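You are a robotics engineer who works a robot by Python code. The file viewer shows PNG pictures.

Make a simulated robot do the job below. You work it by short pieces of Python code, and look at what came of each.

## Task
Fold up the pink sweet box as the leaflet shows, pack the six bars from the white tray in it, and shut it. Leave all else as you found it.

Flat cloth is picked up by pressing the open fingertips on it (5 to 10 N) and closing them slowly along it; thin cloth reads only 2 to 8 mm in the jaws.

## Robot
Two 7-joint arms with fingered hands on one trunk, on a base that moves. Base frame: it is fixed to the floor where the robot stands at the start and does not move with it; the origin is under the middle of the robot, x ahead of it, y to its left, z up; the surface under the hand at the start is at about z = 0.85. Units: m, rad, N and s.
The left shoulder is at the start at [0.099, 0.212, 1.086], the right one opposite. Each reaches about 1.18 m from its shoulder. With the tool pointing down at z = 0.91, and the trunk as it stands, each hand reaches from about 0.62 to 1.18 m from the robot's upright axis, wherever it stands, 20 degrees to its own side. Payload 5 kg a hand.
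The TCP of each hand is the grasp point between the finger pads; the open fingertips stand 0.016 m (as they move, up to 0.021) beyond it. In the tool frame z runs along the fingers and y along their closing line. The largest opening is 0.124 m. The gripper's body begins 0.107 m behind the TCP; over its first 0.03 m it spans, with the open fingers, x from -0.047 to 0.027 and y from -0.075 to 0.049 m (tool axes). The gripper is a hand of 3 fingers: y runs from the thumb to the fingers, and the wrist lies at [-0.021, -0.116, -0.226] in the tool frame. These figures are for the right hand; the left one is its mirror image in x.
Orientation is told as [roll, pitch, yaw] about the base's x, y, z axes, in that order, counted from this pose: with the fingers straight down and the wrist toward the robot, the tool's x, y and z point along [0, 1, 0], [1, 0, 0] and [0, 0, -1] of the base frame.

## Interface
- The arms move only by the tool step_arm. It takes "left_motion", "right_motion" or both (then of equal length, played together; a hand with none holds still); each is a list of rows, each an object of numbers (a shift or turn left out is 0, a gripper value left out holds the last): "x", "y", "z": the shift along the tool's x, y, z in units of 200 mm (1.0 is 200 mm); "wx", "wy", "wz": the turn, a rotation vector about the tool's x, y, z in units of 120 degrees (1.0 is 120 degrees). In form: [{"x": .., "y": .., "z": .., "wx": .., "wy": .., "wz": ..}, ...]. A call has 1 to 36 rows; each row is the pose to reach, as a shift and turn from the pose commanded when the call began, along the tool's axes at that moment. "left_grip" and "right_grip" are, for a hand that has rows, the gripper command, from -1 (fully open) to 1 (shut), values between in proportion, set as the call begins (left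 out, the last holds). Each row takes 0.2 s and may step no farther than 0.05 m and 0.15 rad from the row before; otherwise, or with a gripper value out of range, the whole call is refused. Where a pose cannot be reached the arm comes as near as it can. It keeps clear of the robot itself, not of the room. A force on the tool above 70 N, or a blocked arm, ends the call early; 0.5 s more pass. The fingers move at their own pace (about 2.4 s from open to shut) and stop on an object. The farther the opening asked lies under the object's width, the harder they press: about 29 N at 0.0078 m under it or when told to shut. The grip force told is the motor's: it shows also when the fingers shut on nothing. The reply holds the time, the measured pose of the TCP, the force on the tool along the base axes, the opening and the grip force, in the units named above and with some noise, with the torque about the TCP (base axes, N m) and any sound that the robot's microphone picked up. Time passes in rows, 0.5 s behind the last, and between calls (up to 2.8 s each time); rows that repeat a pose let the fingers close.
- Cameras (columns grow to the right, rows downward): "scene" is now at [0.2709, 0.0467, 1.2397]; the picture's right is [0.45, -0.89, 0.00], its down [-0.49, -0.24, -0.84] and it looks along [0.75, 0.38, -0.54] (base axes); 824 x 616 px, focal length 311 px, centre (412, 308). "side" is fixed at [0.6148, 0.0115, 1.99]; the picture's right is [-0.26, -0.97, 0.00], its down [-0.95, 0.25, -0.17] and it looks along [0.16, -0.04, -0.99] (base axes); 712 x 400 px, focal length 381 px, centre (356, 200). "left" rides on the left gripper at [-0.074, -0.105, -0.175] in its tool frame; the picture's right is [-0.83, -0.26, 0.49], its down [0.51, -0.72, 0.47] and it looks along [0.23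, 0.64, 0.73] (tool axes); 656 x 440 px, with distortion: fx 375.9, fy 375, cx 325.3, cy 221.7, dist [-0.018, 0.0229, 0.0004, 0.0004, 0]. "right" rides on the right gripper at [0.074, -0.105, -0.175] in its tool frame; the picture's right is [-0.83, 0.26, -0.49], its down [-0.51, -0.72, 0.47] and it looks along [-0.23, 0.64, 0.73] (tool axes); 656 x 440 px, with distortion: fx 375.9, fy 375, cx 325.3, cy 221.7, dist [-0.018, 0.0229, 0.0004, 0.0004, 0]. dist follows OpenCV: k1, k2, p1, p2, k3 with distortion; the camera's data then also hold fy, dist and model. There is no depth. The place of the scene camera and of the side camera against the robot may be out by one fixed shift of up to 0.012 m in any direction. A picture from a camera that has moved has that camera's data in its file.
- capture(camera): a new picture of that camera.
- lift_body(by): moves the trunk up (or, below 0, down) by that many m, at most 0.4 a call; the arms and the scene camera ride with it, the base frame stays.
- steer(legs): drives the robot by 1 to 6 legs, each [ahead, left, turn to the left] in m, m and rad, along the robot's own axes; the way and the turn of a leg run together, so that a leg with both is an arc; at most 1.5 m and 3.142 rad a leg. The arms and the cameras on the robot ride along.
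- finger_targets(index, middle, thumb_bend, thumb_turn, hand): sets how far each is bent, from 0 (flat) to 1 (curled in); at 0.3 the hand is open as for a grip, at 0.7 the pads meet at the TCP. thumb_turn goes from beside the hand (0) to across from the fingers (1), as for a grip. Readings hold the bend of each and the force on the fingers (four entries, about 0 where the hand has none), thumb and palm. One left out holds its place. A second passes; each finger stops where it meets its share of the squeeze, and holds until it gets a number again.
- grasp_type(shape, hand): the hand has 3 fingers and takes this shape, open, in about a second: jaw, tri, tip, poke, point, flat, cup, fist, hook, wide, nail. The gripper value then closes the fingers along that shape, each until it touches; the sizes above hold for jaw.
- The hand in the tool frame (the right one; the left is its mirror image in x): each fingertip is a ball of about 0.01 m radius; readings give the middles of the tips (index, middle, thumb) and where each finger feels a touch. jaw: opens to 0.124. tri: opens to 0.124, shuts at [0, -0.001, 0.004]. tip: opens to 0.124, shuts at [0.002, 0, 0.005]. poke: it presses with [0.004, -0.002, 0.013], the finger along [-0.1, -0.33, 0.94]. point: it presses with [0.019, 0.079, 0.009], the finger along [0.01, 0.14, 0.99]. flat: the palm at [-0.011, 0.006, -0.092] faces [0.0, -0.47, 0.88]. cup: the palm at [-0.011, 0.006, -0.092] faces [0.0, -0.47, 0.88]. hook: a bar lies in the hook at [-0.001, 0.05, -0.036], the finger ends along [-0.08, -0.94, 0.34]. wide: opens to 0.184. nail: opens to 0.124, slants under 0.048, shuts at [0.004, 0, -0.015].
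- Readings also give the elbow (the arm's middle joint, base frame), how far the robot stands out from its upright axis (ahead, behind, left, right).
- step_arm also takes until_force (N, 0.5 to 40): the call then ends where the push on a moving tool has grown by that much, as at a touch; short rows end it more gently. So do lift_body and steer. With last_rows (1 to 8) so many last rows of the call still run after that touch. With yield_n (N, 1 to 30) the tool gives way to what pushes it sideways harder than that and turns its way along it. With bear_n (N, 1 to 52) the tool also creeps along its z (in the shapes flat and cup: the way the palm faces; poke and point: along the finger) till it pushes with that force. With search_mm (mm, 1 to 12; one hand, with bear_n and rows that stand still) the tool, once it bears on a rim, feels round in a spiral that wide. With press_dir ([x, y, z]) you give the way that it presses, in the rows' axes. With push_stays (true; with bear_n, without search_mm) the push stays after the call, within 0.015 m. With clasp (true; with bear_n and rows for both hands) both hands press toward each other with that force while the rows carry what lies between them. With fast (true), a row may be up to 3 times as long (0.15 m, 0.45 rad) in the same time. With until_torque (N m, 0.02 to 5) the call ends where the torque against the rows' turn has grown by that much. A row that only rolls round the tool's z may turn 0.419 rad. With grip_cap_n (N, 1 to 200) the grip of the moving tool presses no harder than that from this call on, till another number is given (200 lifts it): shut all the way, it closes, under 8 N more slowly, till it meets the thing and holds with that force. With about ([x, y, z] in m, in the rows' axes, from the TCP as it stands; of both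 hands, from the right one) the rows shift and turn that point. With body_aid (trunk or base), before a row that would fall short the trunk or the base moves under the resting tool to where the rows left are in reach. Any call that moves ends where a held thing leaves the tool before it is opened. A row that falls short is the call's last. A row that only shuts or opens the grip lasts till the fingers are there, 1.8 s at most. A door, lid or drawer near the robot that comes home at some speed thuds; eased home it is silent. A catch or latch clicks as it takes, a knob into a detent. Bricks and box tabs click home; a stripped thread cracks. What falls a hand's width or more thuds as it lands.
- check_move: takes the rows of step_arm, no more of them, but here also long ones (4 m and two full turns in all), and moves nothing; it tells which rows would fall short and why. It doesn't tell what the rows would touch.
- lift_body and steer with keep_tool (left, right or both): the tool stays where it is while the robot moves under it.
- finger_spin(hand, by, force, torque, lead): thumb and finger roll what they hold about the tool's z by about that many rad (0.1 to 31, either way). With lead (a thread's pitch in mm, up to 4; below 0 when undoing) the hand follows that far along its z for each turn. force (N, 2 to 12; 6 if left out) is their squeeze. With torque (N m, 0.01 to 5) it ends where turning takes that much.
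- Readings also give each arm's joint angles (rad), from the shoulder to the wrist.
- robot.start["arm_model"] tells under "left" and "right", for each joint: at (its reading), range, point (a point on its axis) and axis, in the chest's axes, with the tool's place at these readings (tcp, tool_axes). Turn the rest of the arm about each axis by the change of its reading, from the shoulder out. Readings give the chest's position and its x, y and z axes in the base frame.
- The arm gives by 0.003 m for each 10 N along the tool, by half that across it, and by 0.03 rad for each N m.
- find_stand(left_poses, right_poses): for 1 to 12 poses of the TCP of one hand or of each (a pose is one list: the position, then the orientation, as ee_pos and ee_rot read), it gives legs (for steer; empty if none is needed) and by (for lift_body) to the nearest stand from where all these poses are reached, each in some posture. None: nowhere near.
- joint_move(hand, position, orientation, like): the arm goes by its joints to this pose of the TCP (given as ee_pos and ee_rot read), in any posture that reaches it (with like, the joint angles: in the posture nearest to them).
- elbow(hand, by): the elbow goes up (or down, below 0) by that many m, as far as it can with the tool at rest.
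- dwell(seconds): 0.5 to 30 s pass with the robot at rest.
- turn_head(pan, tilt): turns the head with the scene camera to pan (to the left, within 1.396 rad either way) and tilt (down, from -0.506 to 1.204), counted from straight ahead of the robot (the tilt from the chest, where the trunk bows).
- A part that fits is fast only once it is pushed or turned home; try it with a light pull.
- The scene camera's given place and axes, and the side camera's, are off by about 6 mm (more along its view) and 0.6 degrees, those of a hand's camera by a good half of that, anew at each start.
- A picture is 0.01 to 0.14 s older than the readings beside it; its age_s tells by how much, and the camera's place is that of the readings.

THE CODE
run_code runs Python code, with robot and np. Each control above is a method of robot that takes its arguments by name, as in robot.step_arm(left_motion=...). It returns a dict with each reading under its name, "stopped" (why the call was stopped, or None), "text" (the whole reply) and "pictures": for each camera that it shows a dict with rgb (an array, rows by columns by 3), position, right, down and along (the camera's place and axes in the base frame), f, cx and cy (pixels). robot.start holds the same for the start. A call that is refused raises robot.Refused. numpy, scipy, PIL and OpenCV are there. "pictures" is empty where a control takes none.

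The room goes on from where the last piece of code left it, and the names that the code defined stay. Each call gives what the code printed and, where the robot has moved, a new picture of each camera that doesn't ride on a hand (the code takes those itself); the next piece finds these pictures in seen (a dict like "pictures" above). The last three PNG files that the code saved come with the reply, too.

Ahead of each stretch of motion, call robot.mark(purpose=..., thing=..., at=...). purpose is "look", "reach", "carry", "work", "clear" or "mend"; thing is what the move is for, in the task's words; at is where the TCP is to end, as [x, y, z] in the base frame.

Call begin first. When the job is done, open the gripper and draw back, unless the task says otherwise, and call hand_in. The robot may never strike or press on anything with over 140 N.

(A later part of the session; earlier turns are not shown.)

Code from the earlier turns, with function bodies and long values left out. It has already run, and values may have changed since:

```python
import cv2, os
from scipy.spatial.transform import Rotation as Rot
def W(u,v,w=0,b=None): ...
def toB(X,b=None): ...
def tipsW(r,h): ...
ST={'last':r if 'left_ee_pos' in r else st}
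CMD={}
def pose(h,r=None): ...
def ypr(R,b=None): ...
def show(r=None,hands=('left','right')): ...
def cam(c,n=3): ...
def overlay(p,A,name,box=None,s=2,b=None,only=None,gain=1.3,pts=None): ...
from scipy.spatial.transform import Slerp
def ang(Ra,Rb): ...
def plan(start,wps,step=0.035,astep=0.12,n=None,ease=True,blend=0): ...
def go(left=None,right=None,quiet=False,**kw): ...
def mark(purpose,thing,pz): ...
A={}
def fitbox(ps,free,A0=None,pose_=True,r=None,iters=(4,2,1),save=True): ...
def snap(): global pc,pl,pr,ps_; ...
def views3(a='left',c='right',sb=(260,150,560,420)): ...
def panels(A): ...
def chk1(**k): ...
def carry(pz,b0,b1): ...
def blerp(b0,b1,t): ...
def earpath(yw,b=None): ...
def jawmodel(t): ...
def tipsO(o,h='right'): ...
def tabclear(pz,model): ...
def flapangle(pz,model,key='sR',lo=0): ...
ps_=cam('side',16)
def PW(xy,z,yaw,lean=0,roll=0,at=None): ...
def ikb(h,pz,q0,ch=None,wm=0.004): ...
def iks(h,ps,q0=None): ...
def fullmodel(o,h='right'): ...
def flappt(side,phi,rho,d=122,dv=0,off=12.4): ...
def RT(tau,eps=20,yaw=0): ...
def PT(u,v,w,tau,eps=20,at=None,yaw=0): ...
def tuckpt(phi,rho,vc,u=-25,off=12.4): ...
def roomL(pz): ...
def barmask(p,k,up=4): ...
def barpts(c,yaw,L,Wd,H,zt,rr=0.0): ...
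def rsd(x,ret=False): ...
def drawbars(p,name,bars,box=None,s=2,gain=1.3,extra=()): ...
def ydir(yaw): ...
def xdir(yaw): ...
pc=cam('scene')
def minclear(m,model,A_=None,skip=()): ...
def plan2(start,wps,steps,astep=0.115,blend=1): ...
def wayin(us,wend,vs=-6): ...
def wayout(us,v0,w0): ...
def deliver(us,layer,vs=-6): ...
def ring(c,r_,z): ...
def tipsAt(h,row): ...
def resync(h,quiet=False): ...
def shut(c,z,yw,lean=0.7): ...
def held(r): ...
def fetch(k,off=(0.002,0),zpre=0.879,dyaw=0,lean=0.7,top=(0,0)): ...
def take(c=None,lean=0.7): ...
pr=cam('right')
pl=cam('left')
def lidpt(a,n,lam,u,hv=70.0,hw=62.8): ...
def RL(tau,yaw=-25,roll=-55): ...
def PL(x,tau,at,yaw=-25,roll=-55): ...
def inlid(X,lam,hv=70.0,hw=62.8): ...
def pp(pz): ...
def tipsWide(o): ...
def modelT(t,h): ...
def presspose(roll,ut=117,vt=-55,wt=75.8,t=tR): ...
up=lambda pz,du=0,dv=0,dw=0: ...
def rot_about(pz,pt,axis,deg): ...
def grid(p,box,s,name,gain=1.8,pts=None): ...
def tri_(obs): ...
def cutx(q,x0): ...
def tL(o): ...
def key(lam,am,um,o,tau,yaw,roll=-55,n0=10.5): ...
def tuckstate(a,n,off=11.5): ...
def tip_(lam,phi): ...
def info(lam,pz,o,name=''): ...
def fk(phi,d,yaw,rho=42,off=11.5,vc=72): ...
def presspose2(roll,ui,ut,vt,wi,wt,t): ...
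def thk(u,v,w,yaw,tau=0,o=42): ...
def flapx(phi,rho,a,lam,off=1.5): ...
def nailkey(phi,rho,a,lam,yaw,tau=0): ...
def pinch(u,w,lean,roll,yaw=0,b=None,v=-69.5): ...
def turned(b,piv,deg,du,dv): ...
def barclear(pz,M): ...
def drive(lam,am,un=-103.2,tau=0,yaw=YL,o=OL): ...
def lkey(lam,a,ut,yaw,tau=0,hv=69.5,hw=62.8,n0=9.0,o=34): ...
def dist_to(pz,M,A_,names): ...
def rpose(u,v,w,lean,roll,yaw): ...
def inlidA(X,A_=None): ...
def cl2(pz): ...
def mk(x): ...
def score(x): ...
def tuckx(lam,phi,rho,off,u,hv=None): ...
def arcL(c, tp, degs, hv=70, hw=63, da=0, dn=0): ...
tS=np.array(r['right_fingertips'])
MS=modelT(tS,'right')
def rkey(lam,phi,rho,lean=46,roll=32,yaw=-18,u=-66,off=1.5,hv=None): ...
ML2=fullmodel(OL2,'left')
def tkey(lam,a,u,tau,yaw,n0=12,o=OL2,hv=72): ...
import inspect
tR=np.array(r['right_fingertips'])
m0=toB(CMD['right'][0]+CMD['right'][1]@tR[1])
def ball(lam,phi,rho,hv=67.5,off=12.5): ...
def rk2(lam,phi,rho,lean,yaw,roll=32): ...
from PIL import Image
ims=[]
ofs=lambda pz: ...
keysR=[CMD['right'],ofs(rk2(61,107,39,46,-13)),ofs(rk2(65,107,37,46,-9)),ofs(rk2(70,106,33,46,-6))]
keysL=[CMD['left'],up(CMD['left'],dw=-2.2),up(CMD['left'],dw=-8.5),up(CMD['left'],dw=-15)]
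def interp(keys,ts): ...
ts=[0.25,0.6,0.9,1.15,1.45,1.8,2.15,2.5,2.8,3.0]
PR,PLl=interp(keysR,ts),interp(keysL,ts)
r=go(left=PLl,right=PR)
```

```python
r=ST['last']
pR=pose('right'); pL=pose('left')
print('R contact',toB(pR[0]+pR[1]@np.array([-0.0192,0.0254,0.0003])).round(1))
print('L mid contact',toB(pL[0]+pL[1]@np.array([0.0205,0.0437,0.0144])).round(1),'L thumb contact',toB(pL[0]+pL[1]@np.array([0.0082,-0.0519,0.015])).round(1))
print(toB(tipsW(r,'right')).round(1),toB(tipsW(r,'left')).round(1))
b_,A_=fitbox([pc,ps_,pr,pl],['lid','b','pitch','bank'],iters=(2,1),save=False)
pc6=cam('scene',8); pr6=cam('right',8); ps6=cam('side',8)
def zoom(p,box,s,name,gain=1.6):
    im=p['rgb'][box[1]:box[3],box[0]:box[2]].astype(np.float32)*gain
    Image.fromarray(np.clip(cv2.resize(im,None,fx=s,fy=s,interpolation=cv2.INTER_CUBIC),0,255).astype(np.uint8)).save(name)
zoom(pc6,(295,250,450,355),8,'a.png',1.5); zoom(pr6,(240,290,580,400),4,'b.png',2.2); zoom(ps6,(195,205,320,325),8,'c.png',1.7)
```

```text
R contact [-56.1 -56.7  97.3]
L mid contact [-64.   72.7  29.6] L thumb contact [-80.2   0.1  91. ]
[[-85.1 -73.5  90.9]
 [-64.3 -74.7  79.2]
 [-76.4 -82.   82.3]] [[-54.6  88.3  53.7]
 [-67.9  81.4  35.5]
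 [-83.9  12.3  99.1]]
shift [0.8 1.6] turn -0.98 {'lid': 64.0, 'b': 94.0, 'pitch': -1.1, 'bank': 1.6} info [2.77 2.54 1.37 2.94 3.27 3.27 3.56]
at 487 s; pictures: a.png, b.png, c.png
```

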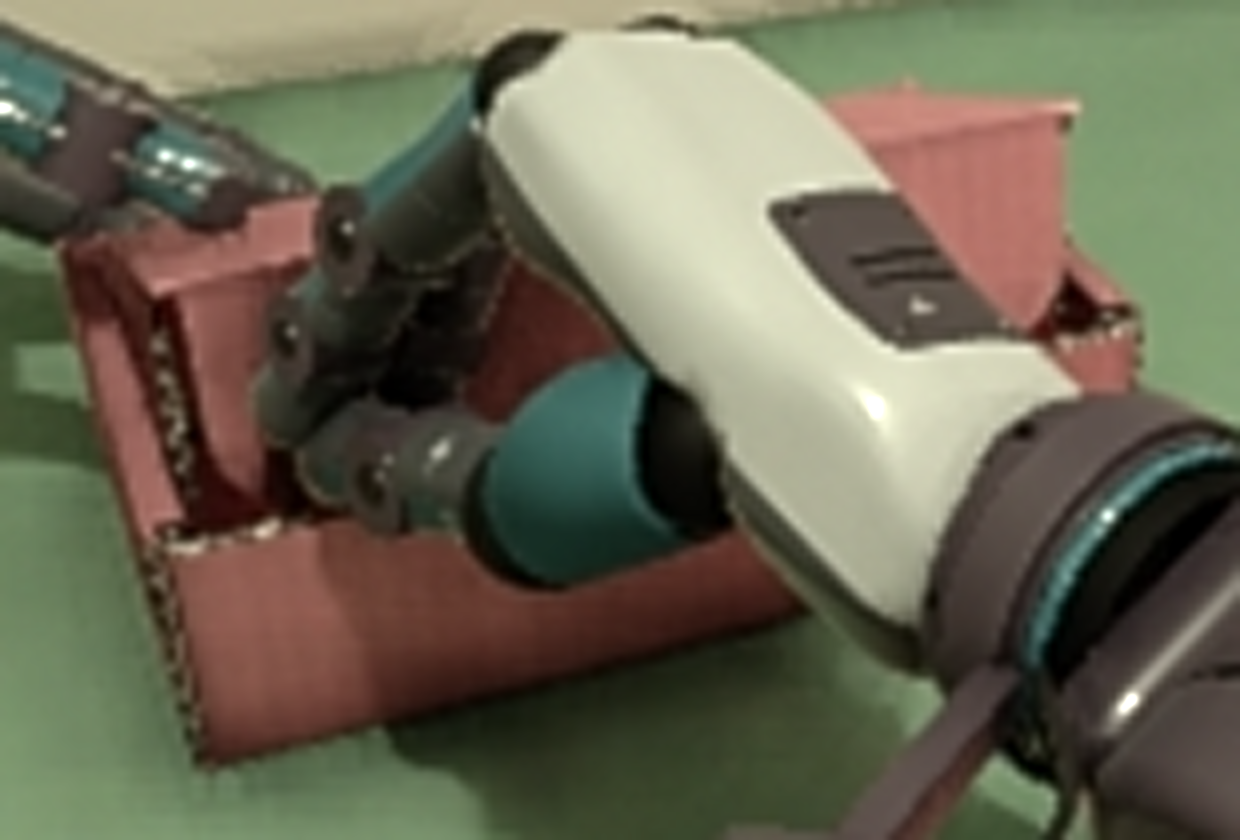

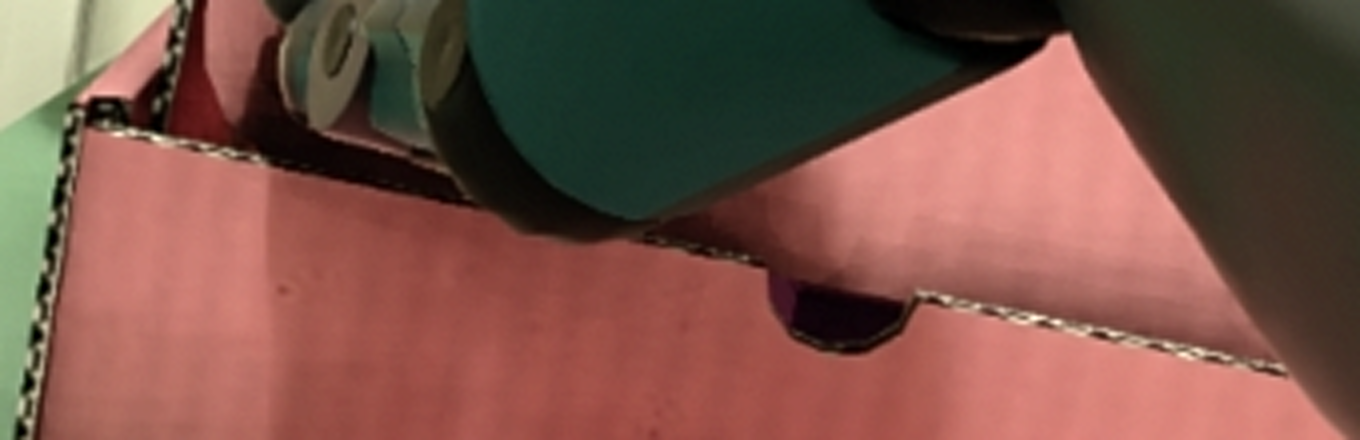

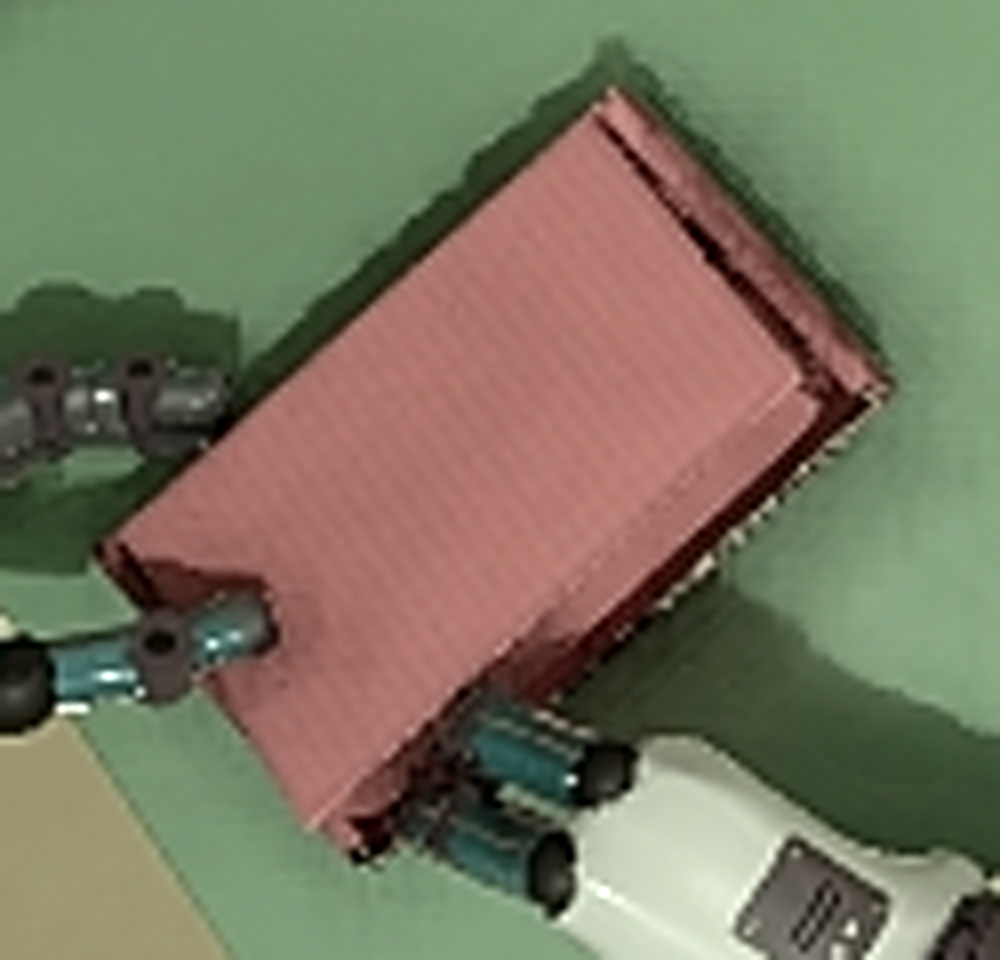

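```python
resync('right'); resync('left')
r=ST['last']; tR=np.array(r['right_fingertips'])
m0=toB(CMD['right'][0]+CMD['right'][1]@tR[1]); print(m0, ypr(CMD['right'][1]))
def rtip(u,v,w,lean,yaw,roll=32):
    R=rpose(0,0,0,lean,roll,yaw)[1]; return W(u,v,w)-R@tR[1],R
# path of the right middle fingertip, as offsets from now
seq=[(0,-1,0,46,-6),(0,-2.8,0,46.5,-6),(0,-5.5,0,47,-6),(0,-9.5,1,47,-6),(1,-15,4,46,-6.5),(4,-20,11,44,-7),(9,-21,21,41,-8),(17,-13,29,37,-9),(27,2,31,33,-10),(35,15,28,31,-10),(38,21,25,30,-10)]
Ldw=[-1.5,-3.5,-6,-8.5,-11,-13,-14.5,-15.5,-16,-16,-16]
R0=CMD['right'][1]; Rref=rpose(0,0,0,46,32,-6)[1]; print('ang off',np.degrees(ang(R0,Rref)))
PR=[rtip(m0[0]+a,m0[1]+b,m0[2]+c,l,y) for a,b,c,l,y in seq]
PLl=[up(CMD['left'],dw=d) for d in Ldw]
for pz,d in zip(PR,Ldw):
    lam=68-d/1.13; A2=dict(A,b=91.5,lid=lam-1.5,tuck=178-lam-6)
    print(round(lam,1),toB(pz[0]+pz[1]@tR[1]).round(1),dist_to(pz,MS,A2,['lid']),dist_to(pz,MS,A2,['tuck']),dist_to(pz,MS,A2,['f','sL']))
pz=rtip(-25,-50,75,30,-10); A2=dict(A,b=90,lid=90,tuck=90)
print({q:dist_to(pz,{q:MS[q]},A2,['lid','f']) for q in MS},toB(pz[0]+tR@pz[1].T).round(1))
def handdist(pa,Ma,pb,Mb):
    Xa=np.vstack([pa[0]+np.array([p for p,_ in v])@pa[1].T for v in Ma.values()]); ra=np.concatenate([[q for _,q in v] for v in Ma.values()])
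    Xb=np.vstack([pb[0]+np.array([p for p,_ in v])@pb[1].T for v in Mb.values()]); rb=np.concatenate([[q for _,q in v] for v in Mb.values()])
    return (np.linalg.norm(Xa[:,None]-Xb[None],axis=2)*1000-ra[:,None]-rb[None]).min()
print([round(handdist(a,MS,b,ML2)) for a,b in zip(PR,PLl)],handdist(pz,MS,PLl[-1],ML2))
print(chk1(left=PLl+[PLl[-1]],right=PR+[pz]))
```

```text
right cmd [-76.4 -76.8  83. ] [-6.9 46.  32. ] meas [-75.2 -79.5  86.1] [-7.3 46.4 32.1]
left cmd [-75.4  49.9  71.7] [-17.1 -33.8 -64.6] meas [-74.8  51.8  74.2] [-17.1 -33.1 -64.5]
[-65.442 -71.941  76.066] [-6.895 45.996 32.001]
ang off 65.0657766574949
69.3 [-65.4 -72.9  76.1] (8.1, 'mid', 'lid') (-2.5, 'mid', 'tuck') (-5.4, 'wrist', 'f')
71.1 [-65.4 -74.7  76.1] (7.9, 'mid', 'lid') (-1.6, 'mid', 'tuck') (-3.8, 'wrist', 'f')
73.3 [-65.4 -77.4  76.1] (9.3, 'mid', 'lid') (0.3, 'mid', 'tuck') (-1.4, 'wrist', 'f')
75.5 [-65.4 -81.4  77.1] (10.4, 'mid', 'lid') (3.7, 'mid', 'tuck') (2.5, 'wrist', 'f')
77.7 [-64.4 -86.9  80.1] (12.1, 'mid', 'lid') (9.0, 'mid', 'tuck') (9.8, 'wrist', 'f')
79.5 [-61.4 -91.9  87.1] (14.6, 'mid', 'lid') (14.5, 'mid', 'tuck') (16.9, 'wrist', 'f')
80.8 [-56.4 -92.9  97.1] (18.9, 'mid', 'lid') (18.9, 'mid', 'tuck') (22.5, 'wrist', 'f')
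81.7 [-48.4 -84.9 105.1] (19.3, 'mid', 'lid') (19.3, 'mid', 'tuck') (21.9, 'wrist', 'f')
82.2 [-38.4 -69.9 107.1] (16.8, 'mid', 'lid') (16.8, 'mid', 'tuck') (16.3, 'wrist', 'f')
82.2 [-30.4 -56.9 104.1] (5.6, 'th', 'lid') (5.6, 'th', 'tuck') (9.7, 'wrist', 'f')
82.2 [-27.4 -50.9 101.1] (-0.4, 'th', 'lid') (-0.4, 'th', 'tuck') (6.9, 'wrist', 'f')
{'idx': (9.7, 'idx', 'lid'), 'mid': (2.9, 'mid', 'lid'), 'th': (-9.3, 'th', 'f'), 'palm': (-0.5, 'palm', 'f'), 'wrist': (7.7, 'wrist', 'f'), 'cam': (56.4, 'cam', 'f')} [[-37.  -68.3  84.6]
 [-25.  -50.   75. ]
 [-27.4 -64.2  74. ]]
[65, 67, 69, 73, 78, 83, 87, 83, 75, 67, 64] 61.48609496080091
every row is in reach
at 487 s; pictures: scene, side
```

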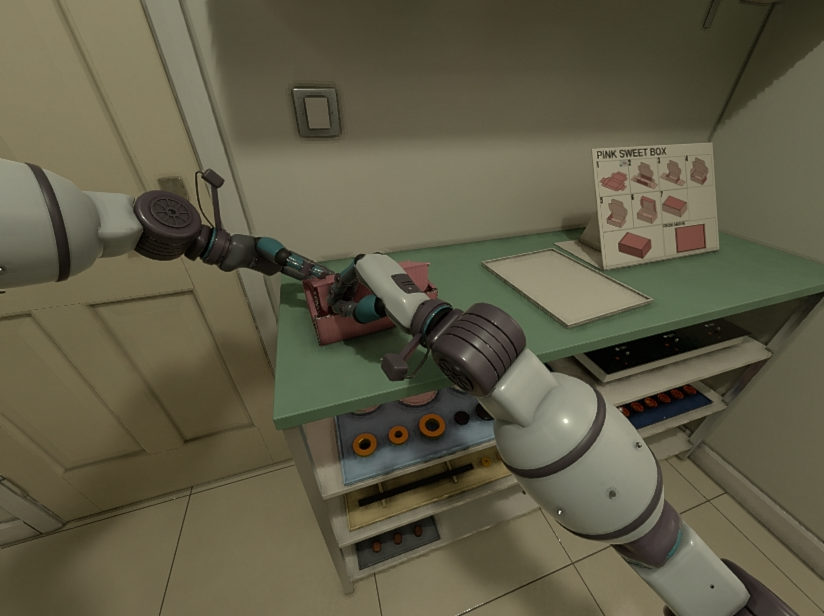

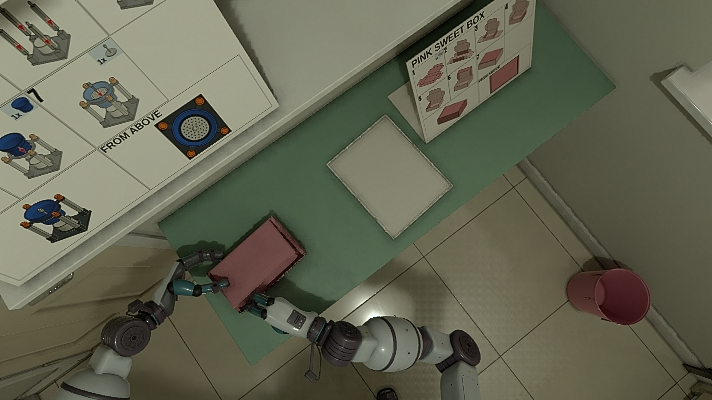

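```python
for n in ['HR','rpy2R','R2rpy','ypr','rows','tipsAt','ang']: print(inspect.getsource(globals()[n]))
import dis,types
mine={'R0','tR','m0','PR','PLl','seq','ofs','interp','ball','zoom','pR','pL','b_','A_','w0','lam','wps','ims','fs','im','keysR','ts','pl_','pr_','Ldw','Rref','A2','pz','d','k','T','a','res','tLm','phi','rho','off','n','r'}
def gl(co):
    s={i.argval for i in dis.get_instructions(co) if i.opname in('LOAD_GLOBAL','LOAD_NAME')}
    for c in co.co_consts:
        if isinstance(c,types.CodeType): s|=gl(c)
    return s
for k_,v_ in list(globals().items()):
    if isinstance(v_,types.FunctionType):
        u_=gl(v_.__code__)&mine
        if u_: print(k_,u_)
```

```text
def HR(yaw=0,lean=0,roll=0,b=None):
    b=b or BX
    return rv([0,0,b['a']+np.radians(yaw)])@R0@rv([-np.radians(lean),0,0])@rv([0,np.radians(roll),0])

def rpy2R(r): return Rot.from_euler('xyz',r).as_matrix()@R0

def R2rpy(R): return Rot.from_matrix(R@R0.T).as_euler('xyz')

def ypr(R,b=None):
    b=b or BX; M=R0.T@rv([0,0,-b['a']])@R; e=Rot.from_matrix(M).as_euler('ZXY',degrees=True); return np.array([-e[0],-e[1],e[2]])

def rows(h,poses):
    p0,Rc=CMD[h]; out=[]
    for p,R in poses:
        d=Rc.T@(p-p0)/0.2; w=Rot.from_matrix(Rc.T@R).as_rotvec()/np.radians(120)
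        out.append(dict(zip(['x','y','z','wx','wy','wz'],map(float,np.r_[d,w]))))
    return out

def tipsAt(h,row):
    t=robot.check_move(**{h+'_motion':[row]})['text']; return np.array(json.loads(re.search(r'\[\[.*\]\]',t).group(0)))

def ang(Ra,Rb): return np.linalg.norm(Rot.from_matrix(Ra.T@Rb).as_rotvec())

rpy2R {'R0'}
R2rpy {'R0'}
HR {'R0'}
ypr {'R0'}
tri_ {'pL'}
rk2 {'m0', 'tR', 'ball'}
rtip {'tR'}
at 487 s; pictures: none, as the robot has not moved
```

```python
R0=np.array([[0,1.,0],[1,0,0],[0,0,-1]])
resync('right'); resync('left')
print('check',np.degrees(ang(CMD['right'][1],pose('right')[1])),np.degrees(ang(CMD['left'][1],pose('left')[1])),np.degrees(ang(CMD['right'][1],rpose(0,0,0,46,32,-6.9)[1])))
seq=[(0,-1,0,46,-7),(0,-2.8,0,46.5,-7),(0,-5.5,0,47,-7),(0,-9.5,1,47,-7),(1,-15,4,46,-7.5),(4,-20,11,44,-8),(9,-21,22,41,-9),(17,-13,30,37,-10),(27,2,32,33,-11),(35,17,29,31,-12),(38,24,26,30,-12)]
PR=[rtip(m0[0]+a,m0[1]+b,m0[2]+c,l,y) for a,b,c,l,y in seq]
PLl=[up(CMD['left'],dw=d) for d in Ldw]
for pz,d in zip(PR,Ldw):
    lam=68-d/1.13; A2=dict(A,b=91.5,lid=lam-1.5,tuck=178-lam-6)
    print(round(lam,1),toB(pz[0]+pz[1]@tR[1]).round(1),dist_to(pz,MS,A2,['lid']),dist_to(pz,MS,A2,['tuck']),dist_to(pz,MS,A2,['f','sL']))
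for ln,ro in ((30,32),(30,20),(20,20),(40,32)):
    pz=rtip(-27,-48,75,ln,-12,ro); A2=dict(A,b=90,lid=90,tuck=90)
    print(ln,ro,{q:dist_to(pz,{q:MS[q]},A2,['lid','f'])[::2] for q in ('idx','mid','th','palm')},toB(pz[0]+tR@pz[1].T).round(1).tolist(),round(handdist(pz,MS,PLl[-1],ML2)))
pz=rtip(-27,-48,75,30,-12)
print([round(handdist(a,MS,b,ML2)) for a,b in zip(PR,PLl)])
print(chk1(left=PLl+[PLl[-1]],right=PR+[pz]))
```

```text
right cmd [-76.4 -76.8  83. ] [-6.9 46.  32. ] meas [-75.2 -79.5  86.1] [-7.3 46.4 32.1]
left cmd [-75.4  49.9  71.7] [-17.1 -33.8 -64.6] meas [-74.8  51.8  74.2] [-17.1 -33.1 -64.5]
check 0.5384224549356047 0.6978679615898988 0.006742875087202409
69.3 [-65.4 -72.9  76.1] (-0.6, 'mid', 'lid') (-5.1, 'mid', 'tuck') (3.8, 'mid', 'f')
71.1 [-65.4 -74.7  76.1] (-1.0, 'mid', 'lid') (-4.1, 'mid', 'tuck') (3.4, 'mid', 'f')
73.3 [-65.4 -77.4  76.1] (0.7, 'mid', 'lid') (-2.3, 'mid', 'tuck') (3.1, 'mid', 'f')
75.5 [-65.4 -81.4  77.1] (4.9, 'mid', 'lid') (1.1, 'mid', 'tuck') (4.5, 'mid', 'f')
77.7 [-64.4 -86.9  80.1] (8.7, 'mid', 'lid') (6.4, 'mid', 'tuck') (9.2, 'mid', 'f')
79.5 [-61.4 -91.9  87.1] (12.2, 'mid', 'lid') (12.0, 'mid', 'tuck') (17.6, 'mid', 'f')
80.8 [-56.4 -92.9  98.1] (16.6, 'mid', 'lid') (16.6, 'mid', 'tuck') (27.8, 'mid', 'f')
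81.7 [-48.4 -84.9 106.1] (17.5, 'mid', 'lid') (17.5, 'mid', 'tuck') (33.1, 'mid', 'f')
82.2 [-38.4 -69.9 108.1] (15.7, 'mid', 'lid') (15.7, 'mid', 'tuck') (35.0, 'mid', 'f')
82.2 [-30.4 -54.9 105.1] (14.3, 'mid', 'lid') (16.6, 'th', 'tuck') (36.8, 'th', 'f')
82.2 [-27.4 -47.9 102.1] (12.2, 'mid', 'lid') (16.2, 'th', 'tuck') (36.7, 'th', 'f')
30 32 {'idx': (11.6, 'lid'), 'mid': (0.8, 'lid'), 'th': (4.4, 'lid'), 'palm': (80.0, 'f')} [[-47.0, -41.9, 86.6], [-27.0, -48.0, 75.0], [-39.4, -53.1, 80.4]] 44
30 20 {'idx': (7.6, 'lid'), 'mid': (0.9, 'lid'), 'th': (2.2, 'lid'), 'palm': (89.6, 'lid')} [[-47.9, -39.3, 82.7], [-27.0, -48.0, 75.0], [-40.6, -51.5, 78.3]] 41
20 20 {'idx': (6.8, 'lid'), 'mid': (0.2, 'lid'), 'th': (3.3, 'lid'), 'palm': (90.8, 'lid')} [[-47.7, -38.1, 81.8], [-27.0, -48.0, 75.0], [-40.5, -50.9, 79.3]] 40
40 32 {'idx': (11.7, 'lid'), 'mid': (1.4, 'lid'), 'th': (3.0, 'lid'), 'palm': (77.0, 'f')} [[-47.4, -43.9, 86.7], [-27.0, -48.0, 75.0], [-39.6, -53.9, 79.0]] 45
[62, 64, 67, 71, 76, 81, 84, 79, 68, 57, 51]
every row is in reach
at 487 s; pictures: scene, side
```

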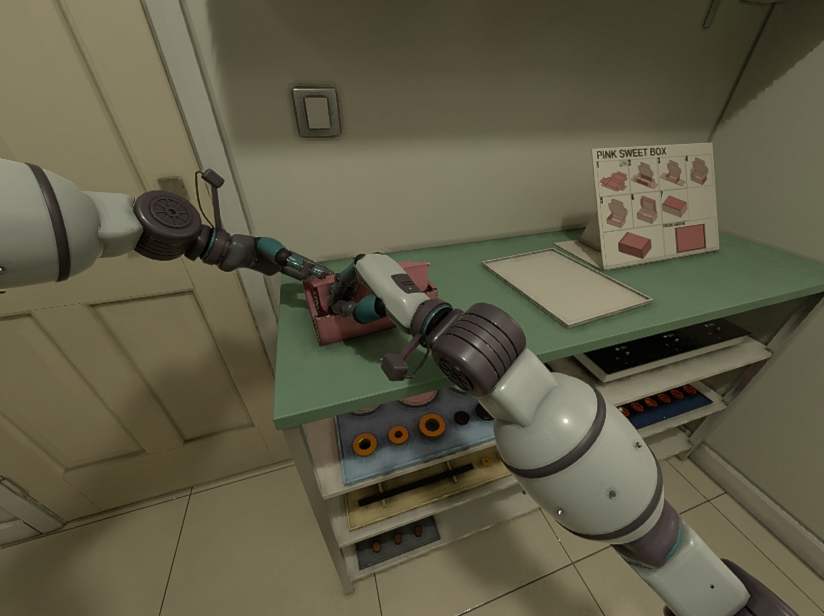

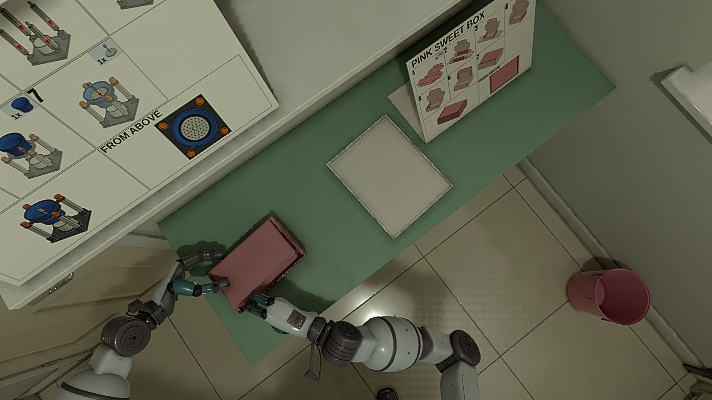

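```python
mark('work','lid of the pink sweet box',PLl[6])
r=go(left=PLl[:7],right=PR[:7])
snap()
A['lid']=78;A['tuck']=94;A['f']=85;A['b']=90.5
fitbox([pc,ps_,pr,pl],['lid','b','f'],iters=(4,2,1))
print('lid',panels(A)['lid'].round(1)); print('tuck tip',panels(A)['tuck'][4].round(1))
zoom(pc,(295,250,450,355),8,'a.png',1.5); overlay(pr,A,'b.png'); zoom(ps_,(195,205,320,325),8,'c.png',1.7)
```

```text
t 489.0 stopped: None
left B [-76.   50.1  59. ] ylr [-17.4 -34.2 -64.7] F(B) [ 0.2 -0.   6. ] open 0.0713 grip 0.1 jaw q [-0.56  2.17  0.95  1.68  2.48 -0.51  0.95]
    tipsB [[-55.8, 86.2, 37.8], [-68.8, 77.8, 21.0], [-85.1, 11.3, 82.5]] ff [0.0, 0.3, 0.0, 0.0, 5.7, 0.0]
right B [-68.3 -97.9 104. ] ylr [-8.9 41.2 32.3] F(B) [ 0.1 -0.   0.4] open 0.0 grip 27.7 wide q [ 1.22  0.4  -0.61  2.26  0.42 -0.96  0.78]
    tipsB [[-78.0, -91.3, 108.4], [-55.6, -93.1, 97.2], [-69.6, -100.7, 100.5]] ff [0.0, 0.1, 0.1, 0.0, 0.0, 0.0]
  > left_touch: [-, -, [0.0084, -0.0482, 0.0129]]
  > left joints allow a turn about the tool's z of: [0.698, -2.094]
  > right joints allow a turn about the tool's z of: [1.396, -0.698]
shift [-1.1 -3.4] turn 0.35 {'lid': 77.7, 'b': 91.6, 'f': 90.7} info [2.66 2.49 1.32 3.06 2.84 0.  ]
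lid [[-104.9   67.3   63.5]
 [ 104.9   67.3   63.5]
 [ 104.9  -65.1   88.6]
 [-104.9  -65.1   88.6]]
tuck tip [ 80.4 -71.9  31.1]
at 489 s; pictures: scene, side, a.png, b.png, c.png
```

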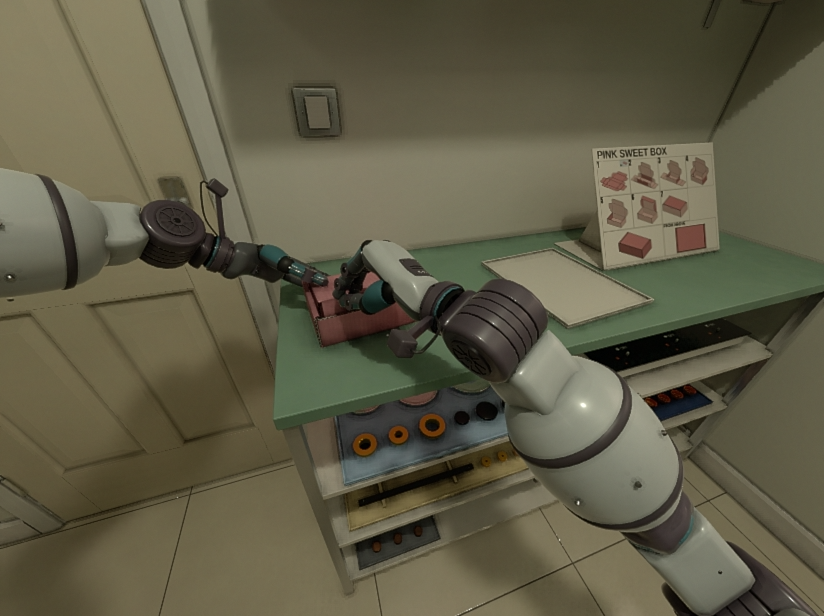

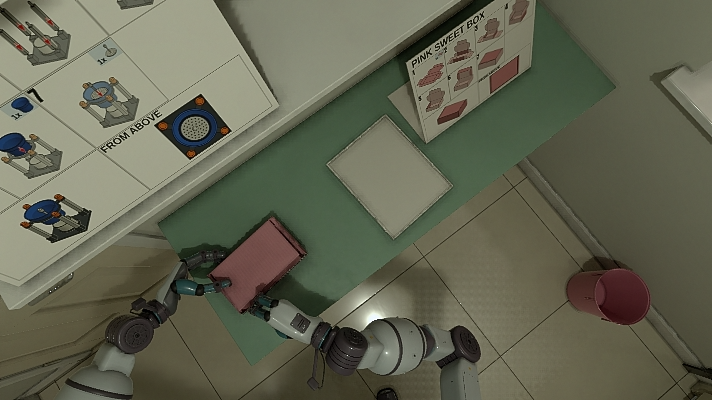

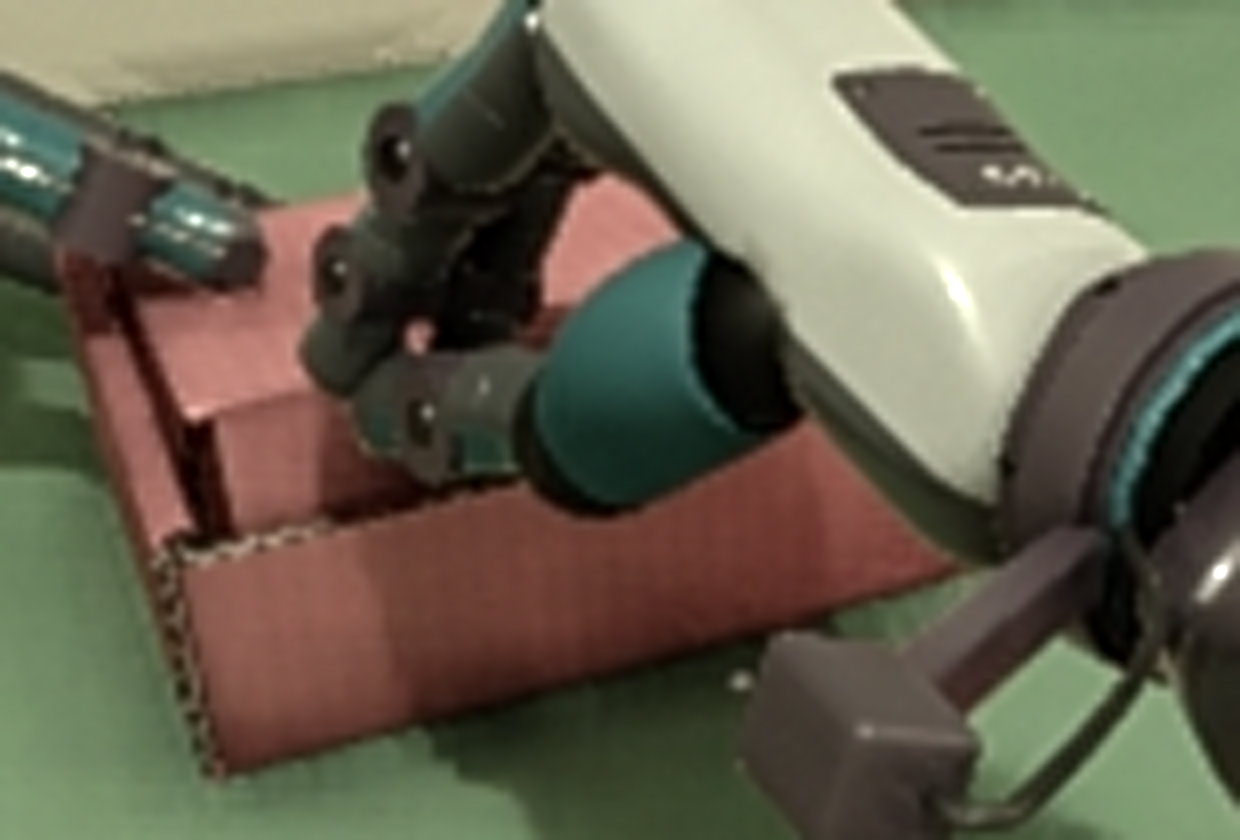

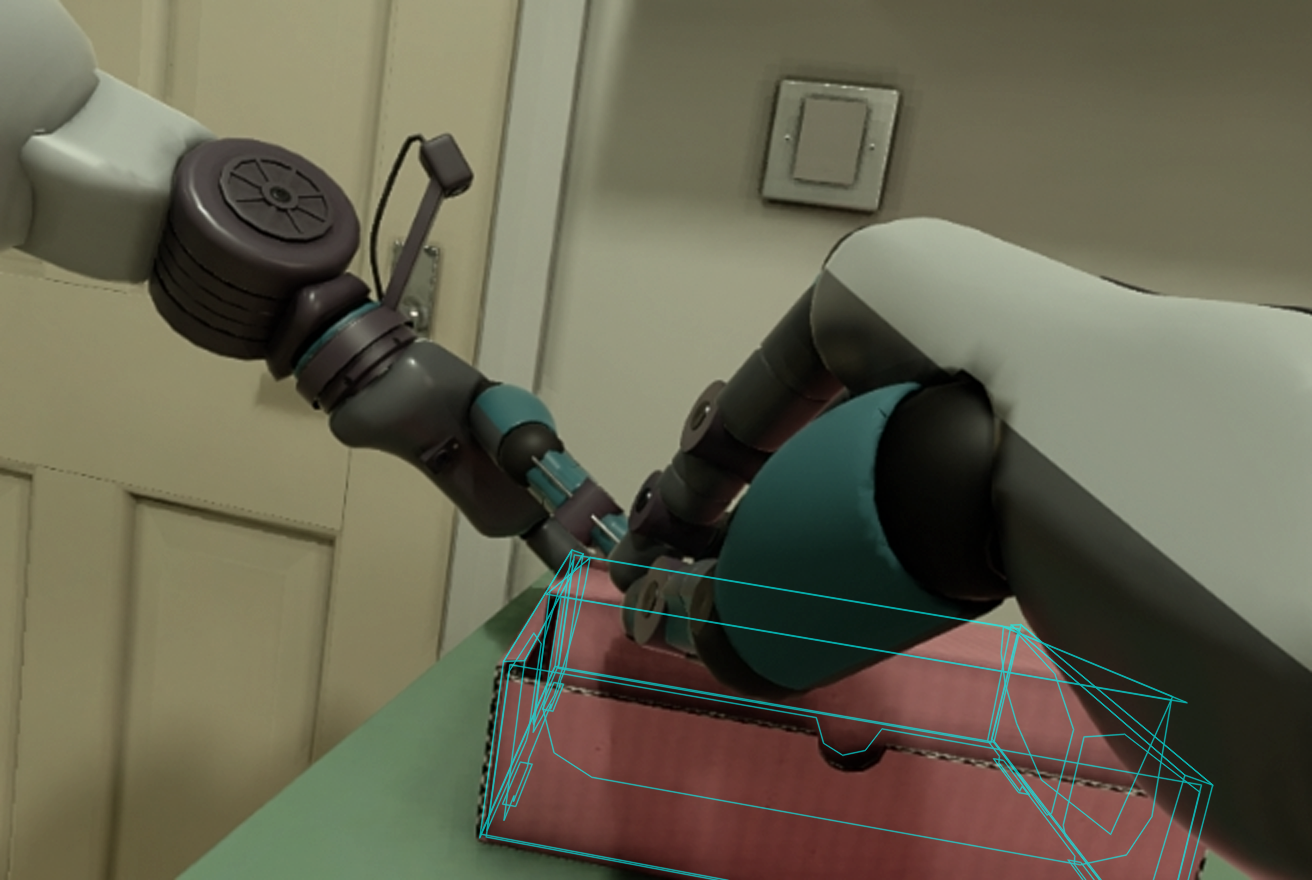

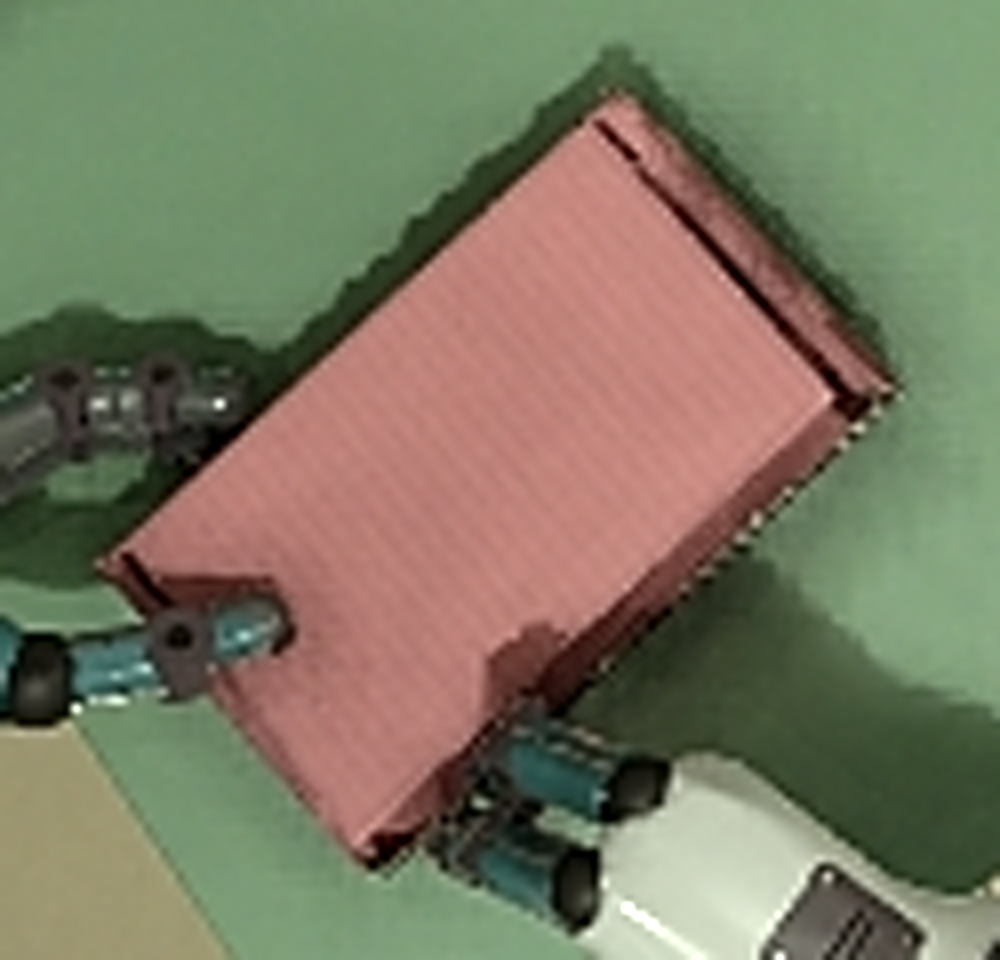

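```python
A['f']=85
resync('right'); resync('left')
tR=np.array(ST['last']['right_fingertips'])
print(toB(CMD['right'][0]+CMD['right'][1]@tR[1]))
wps=[rtip(-45,-80,109,37,-10),rtip(-32,-62,110,33,-11),rtip(-24,-50,103,30,-12),rtip(-23,-50,96,30,-12),rtip(-23,-51.5,84,30,-12),rtip(-23,-52,75.5,30,-12)]
pr_=plan2(CMD['right'],wps,[0.013,0.014,0.011,0.006,0.005,0.0035],blend=1)
print(len(pr_),[dist_to(p,MS,A,['lid','tuck'])[0] for p in pr_],chk1(right=pr_))
mark('work','lid of the pink sweet box',wps[-1])
r=go(right=pr_,quiet=True); show()
snap()
A['lid']=88;A['tuck']=90
fitbox([pc,ps_,pr,pl],['lid','b'],iters=(4,2,1))
print('lid',panels(A)['lid'].round(1))
zoom(pc,(295,250,450,355),8,'a.png',1.5); overlay(pr,A,'b.png'); overlay(pl,A,'c.png')
```

```text
right cmd [-66.8 -92.9 105.4] [-9.3 41.  32. ] meas [-67.8 -94.1 104. ] [-9.2 41.2 32.3]
left cmd [-73.9  53.7  57.1] [-17.5 -33.8 -64.6] meas [-74.6  53.9  59. ] [-17.7 -34.2 -64.7]
[-54.03  -88.218  98.611]
12 [11.2, 10.5, 9.7, 9.0, 6.2, 1.7, -3.3, -8.0, -10.7, -11.0, -8.1, -9.9] every row is in reach
t 491.8 stopped: None
left B [-75.6  54.6  57.2] ylr [-17.6 -33.9 -64.7] F(B) [ 0.2  0.5 -0.3] open 0.0714 grip 0.0 jaw q [-0.56  2.17  0.95  1.68  2.48 -0.5   0.94]
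    tipsB [[-55.2, 90.7, 36.1], [-68.8, 83.3, 18.1], [-84.9, 15.8, 80.5]] ff [0.1, 0.2, 0.1, 0.0, 0.0, 0.0]
right B [-35.4 -54.4  85.2] ylr [-11.8  30.3  32.1] F(B) [-0.2 -0.9  2.8] open 0.0 grip 5.0 wide q [ 1.31  0.39 -0.61  2.13  0.53 -1.09  0.82]
    tipsB [[-44.0, -46.2, 89.2], [-23.2, -49.8, 77.5], [-37.8, -57.4, 80.3]] ff [0.0, 4.8, 0.0, 0.0, 0.0, 0.0]
  > right_touch: [-, [-0.015, -0.0021, 0.0081], -]
  > right joints allow a turn about the tool's z of: [1.222, -3.84]
shift [0.3 1. ] turn -0.22 {'lid': 90.5, 'b': 89.5} info [2.94 3.34 1.53 0.   0.74]
lid [[-104.9   69.6   63.5]
 [ 104.9   69.6   63.5]
 [ 104.9  -65.2   63.4]
 [-104.9  -65.2   63.4]]
at 494 s; pictures: scene, side, a.png, b.png, c.png
```

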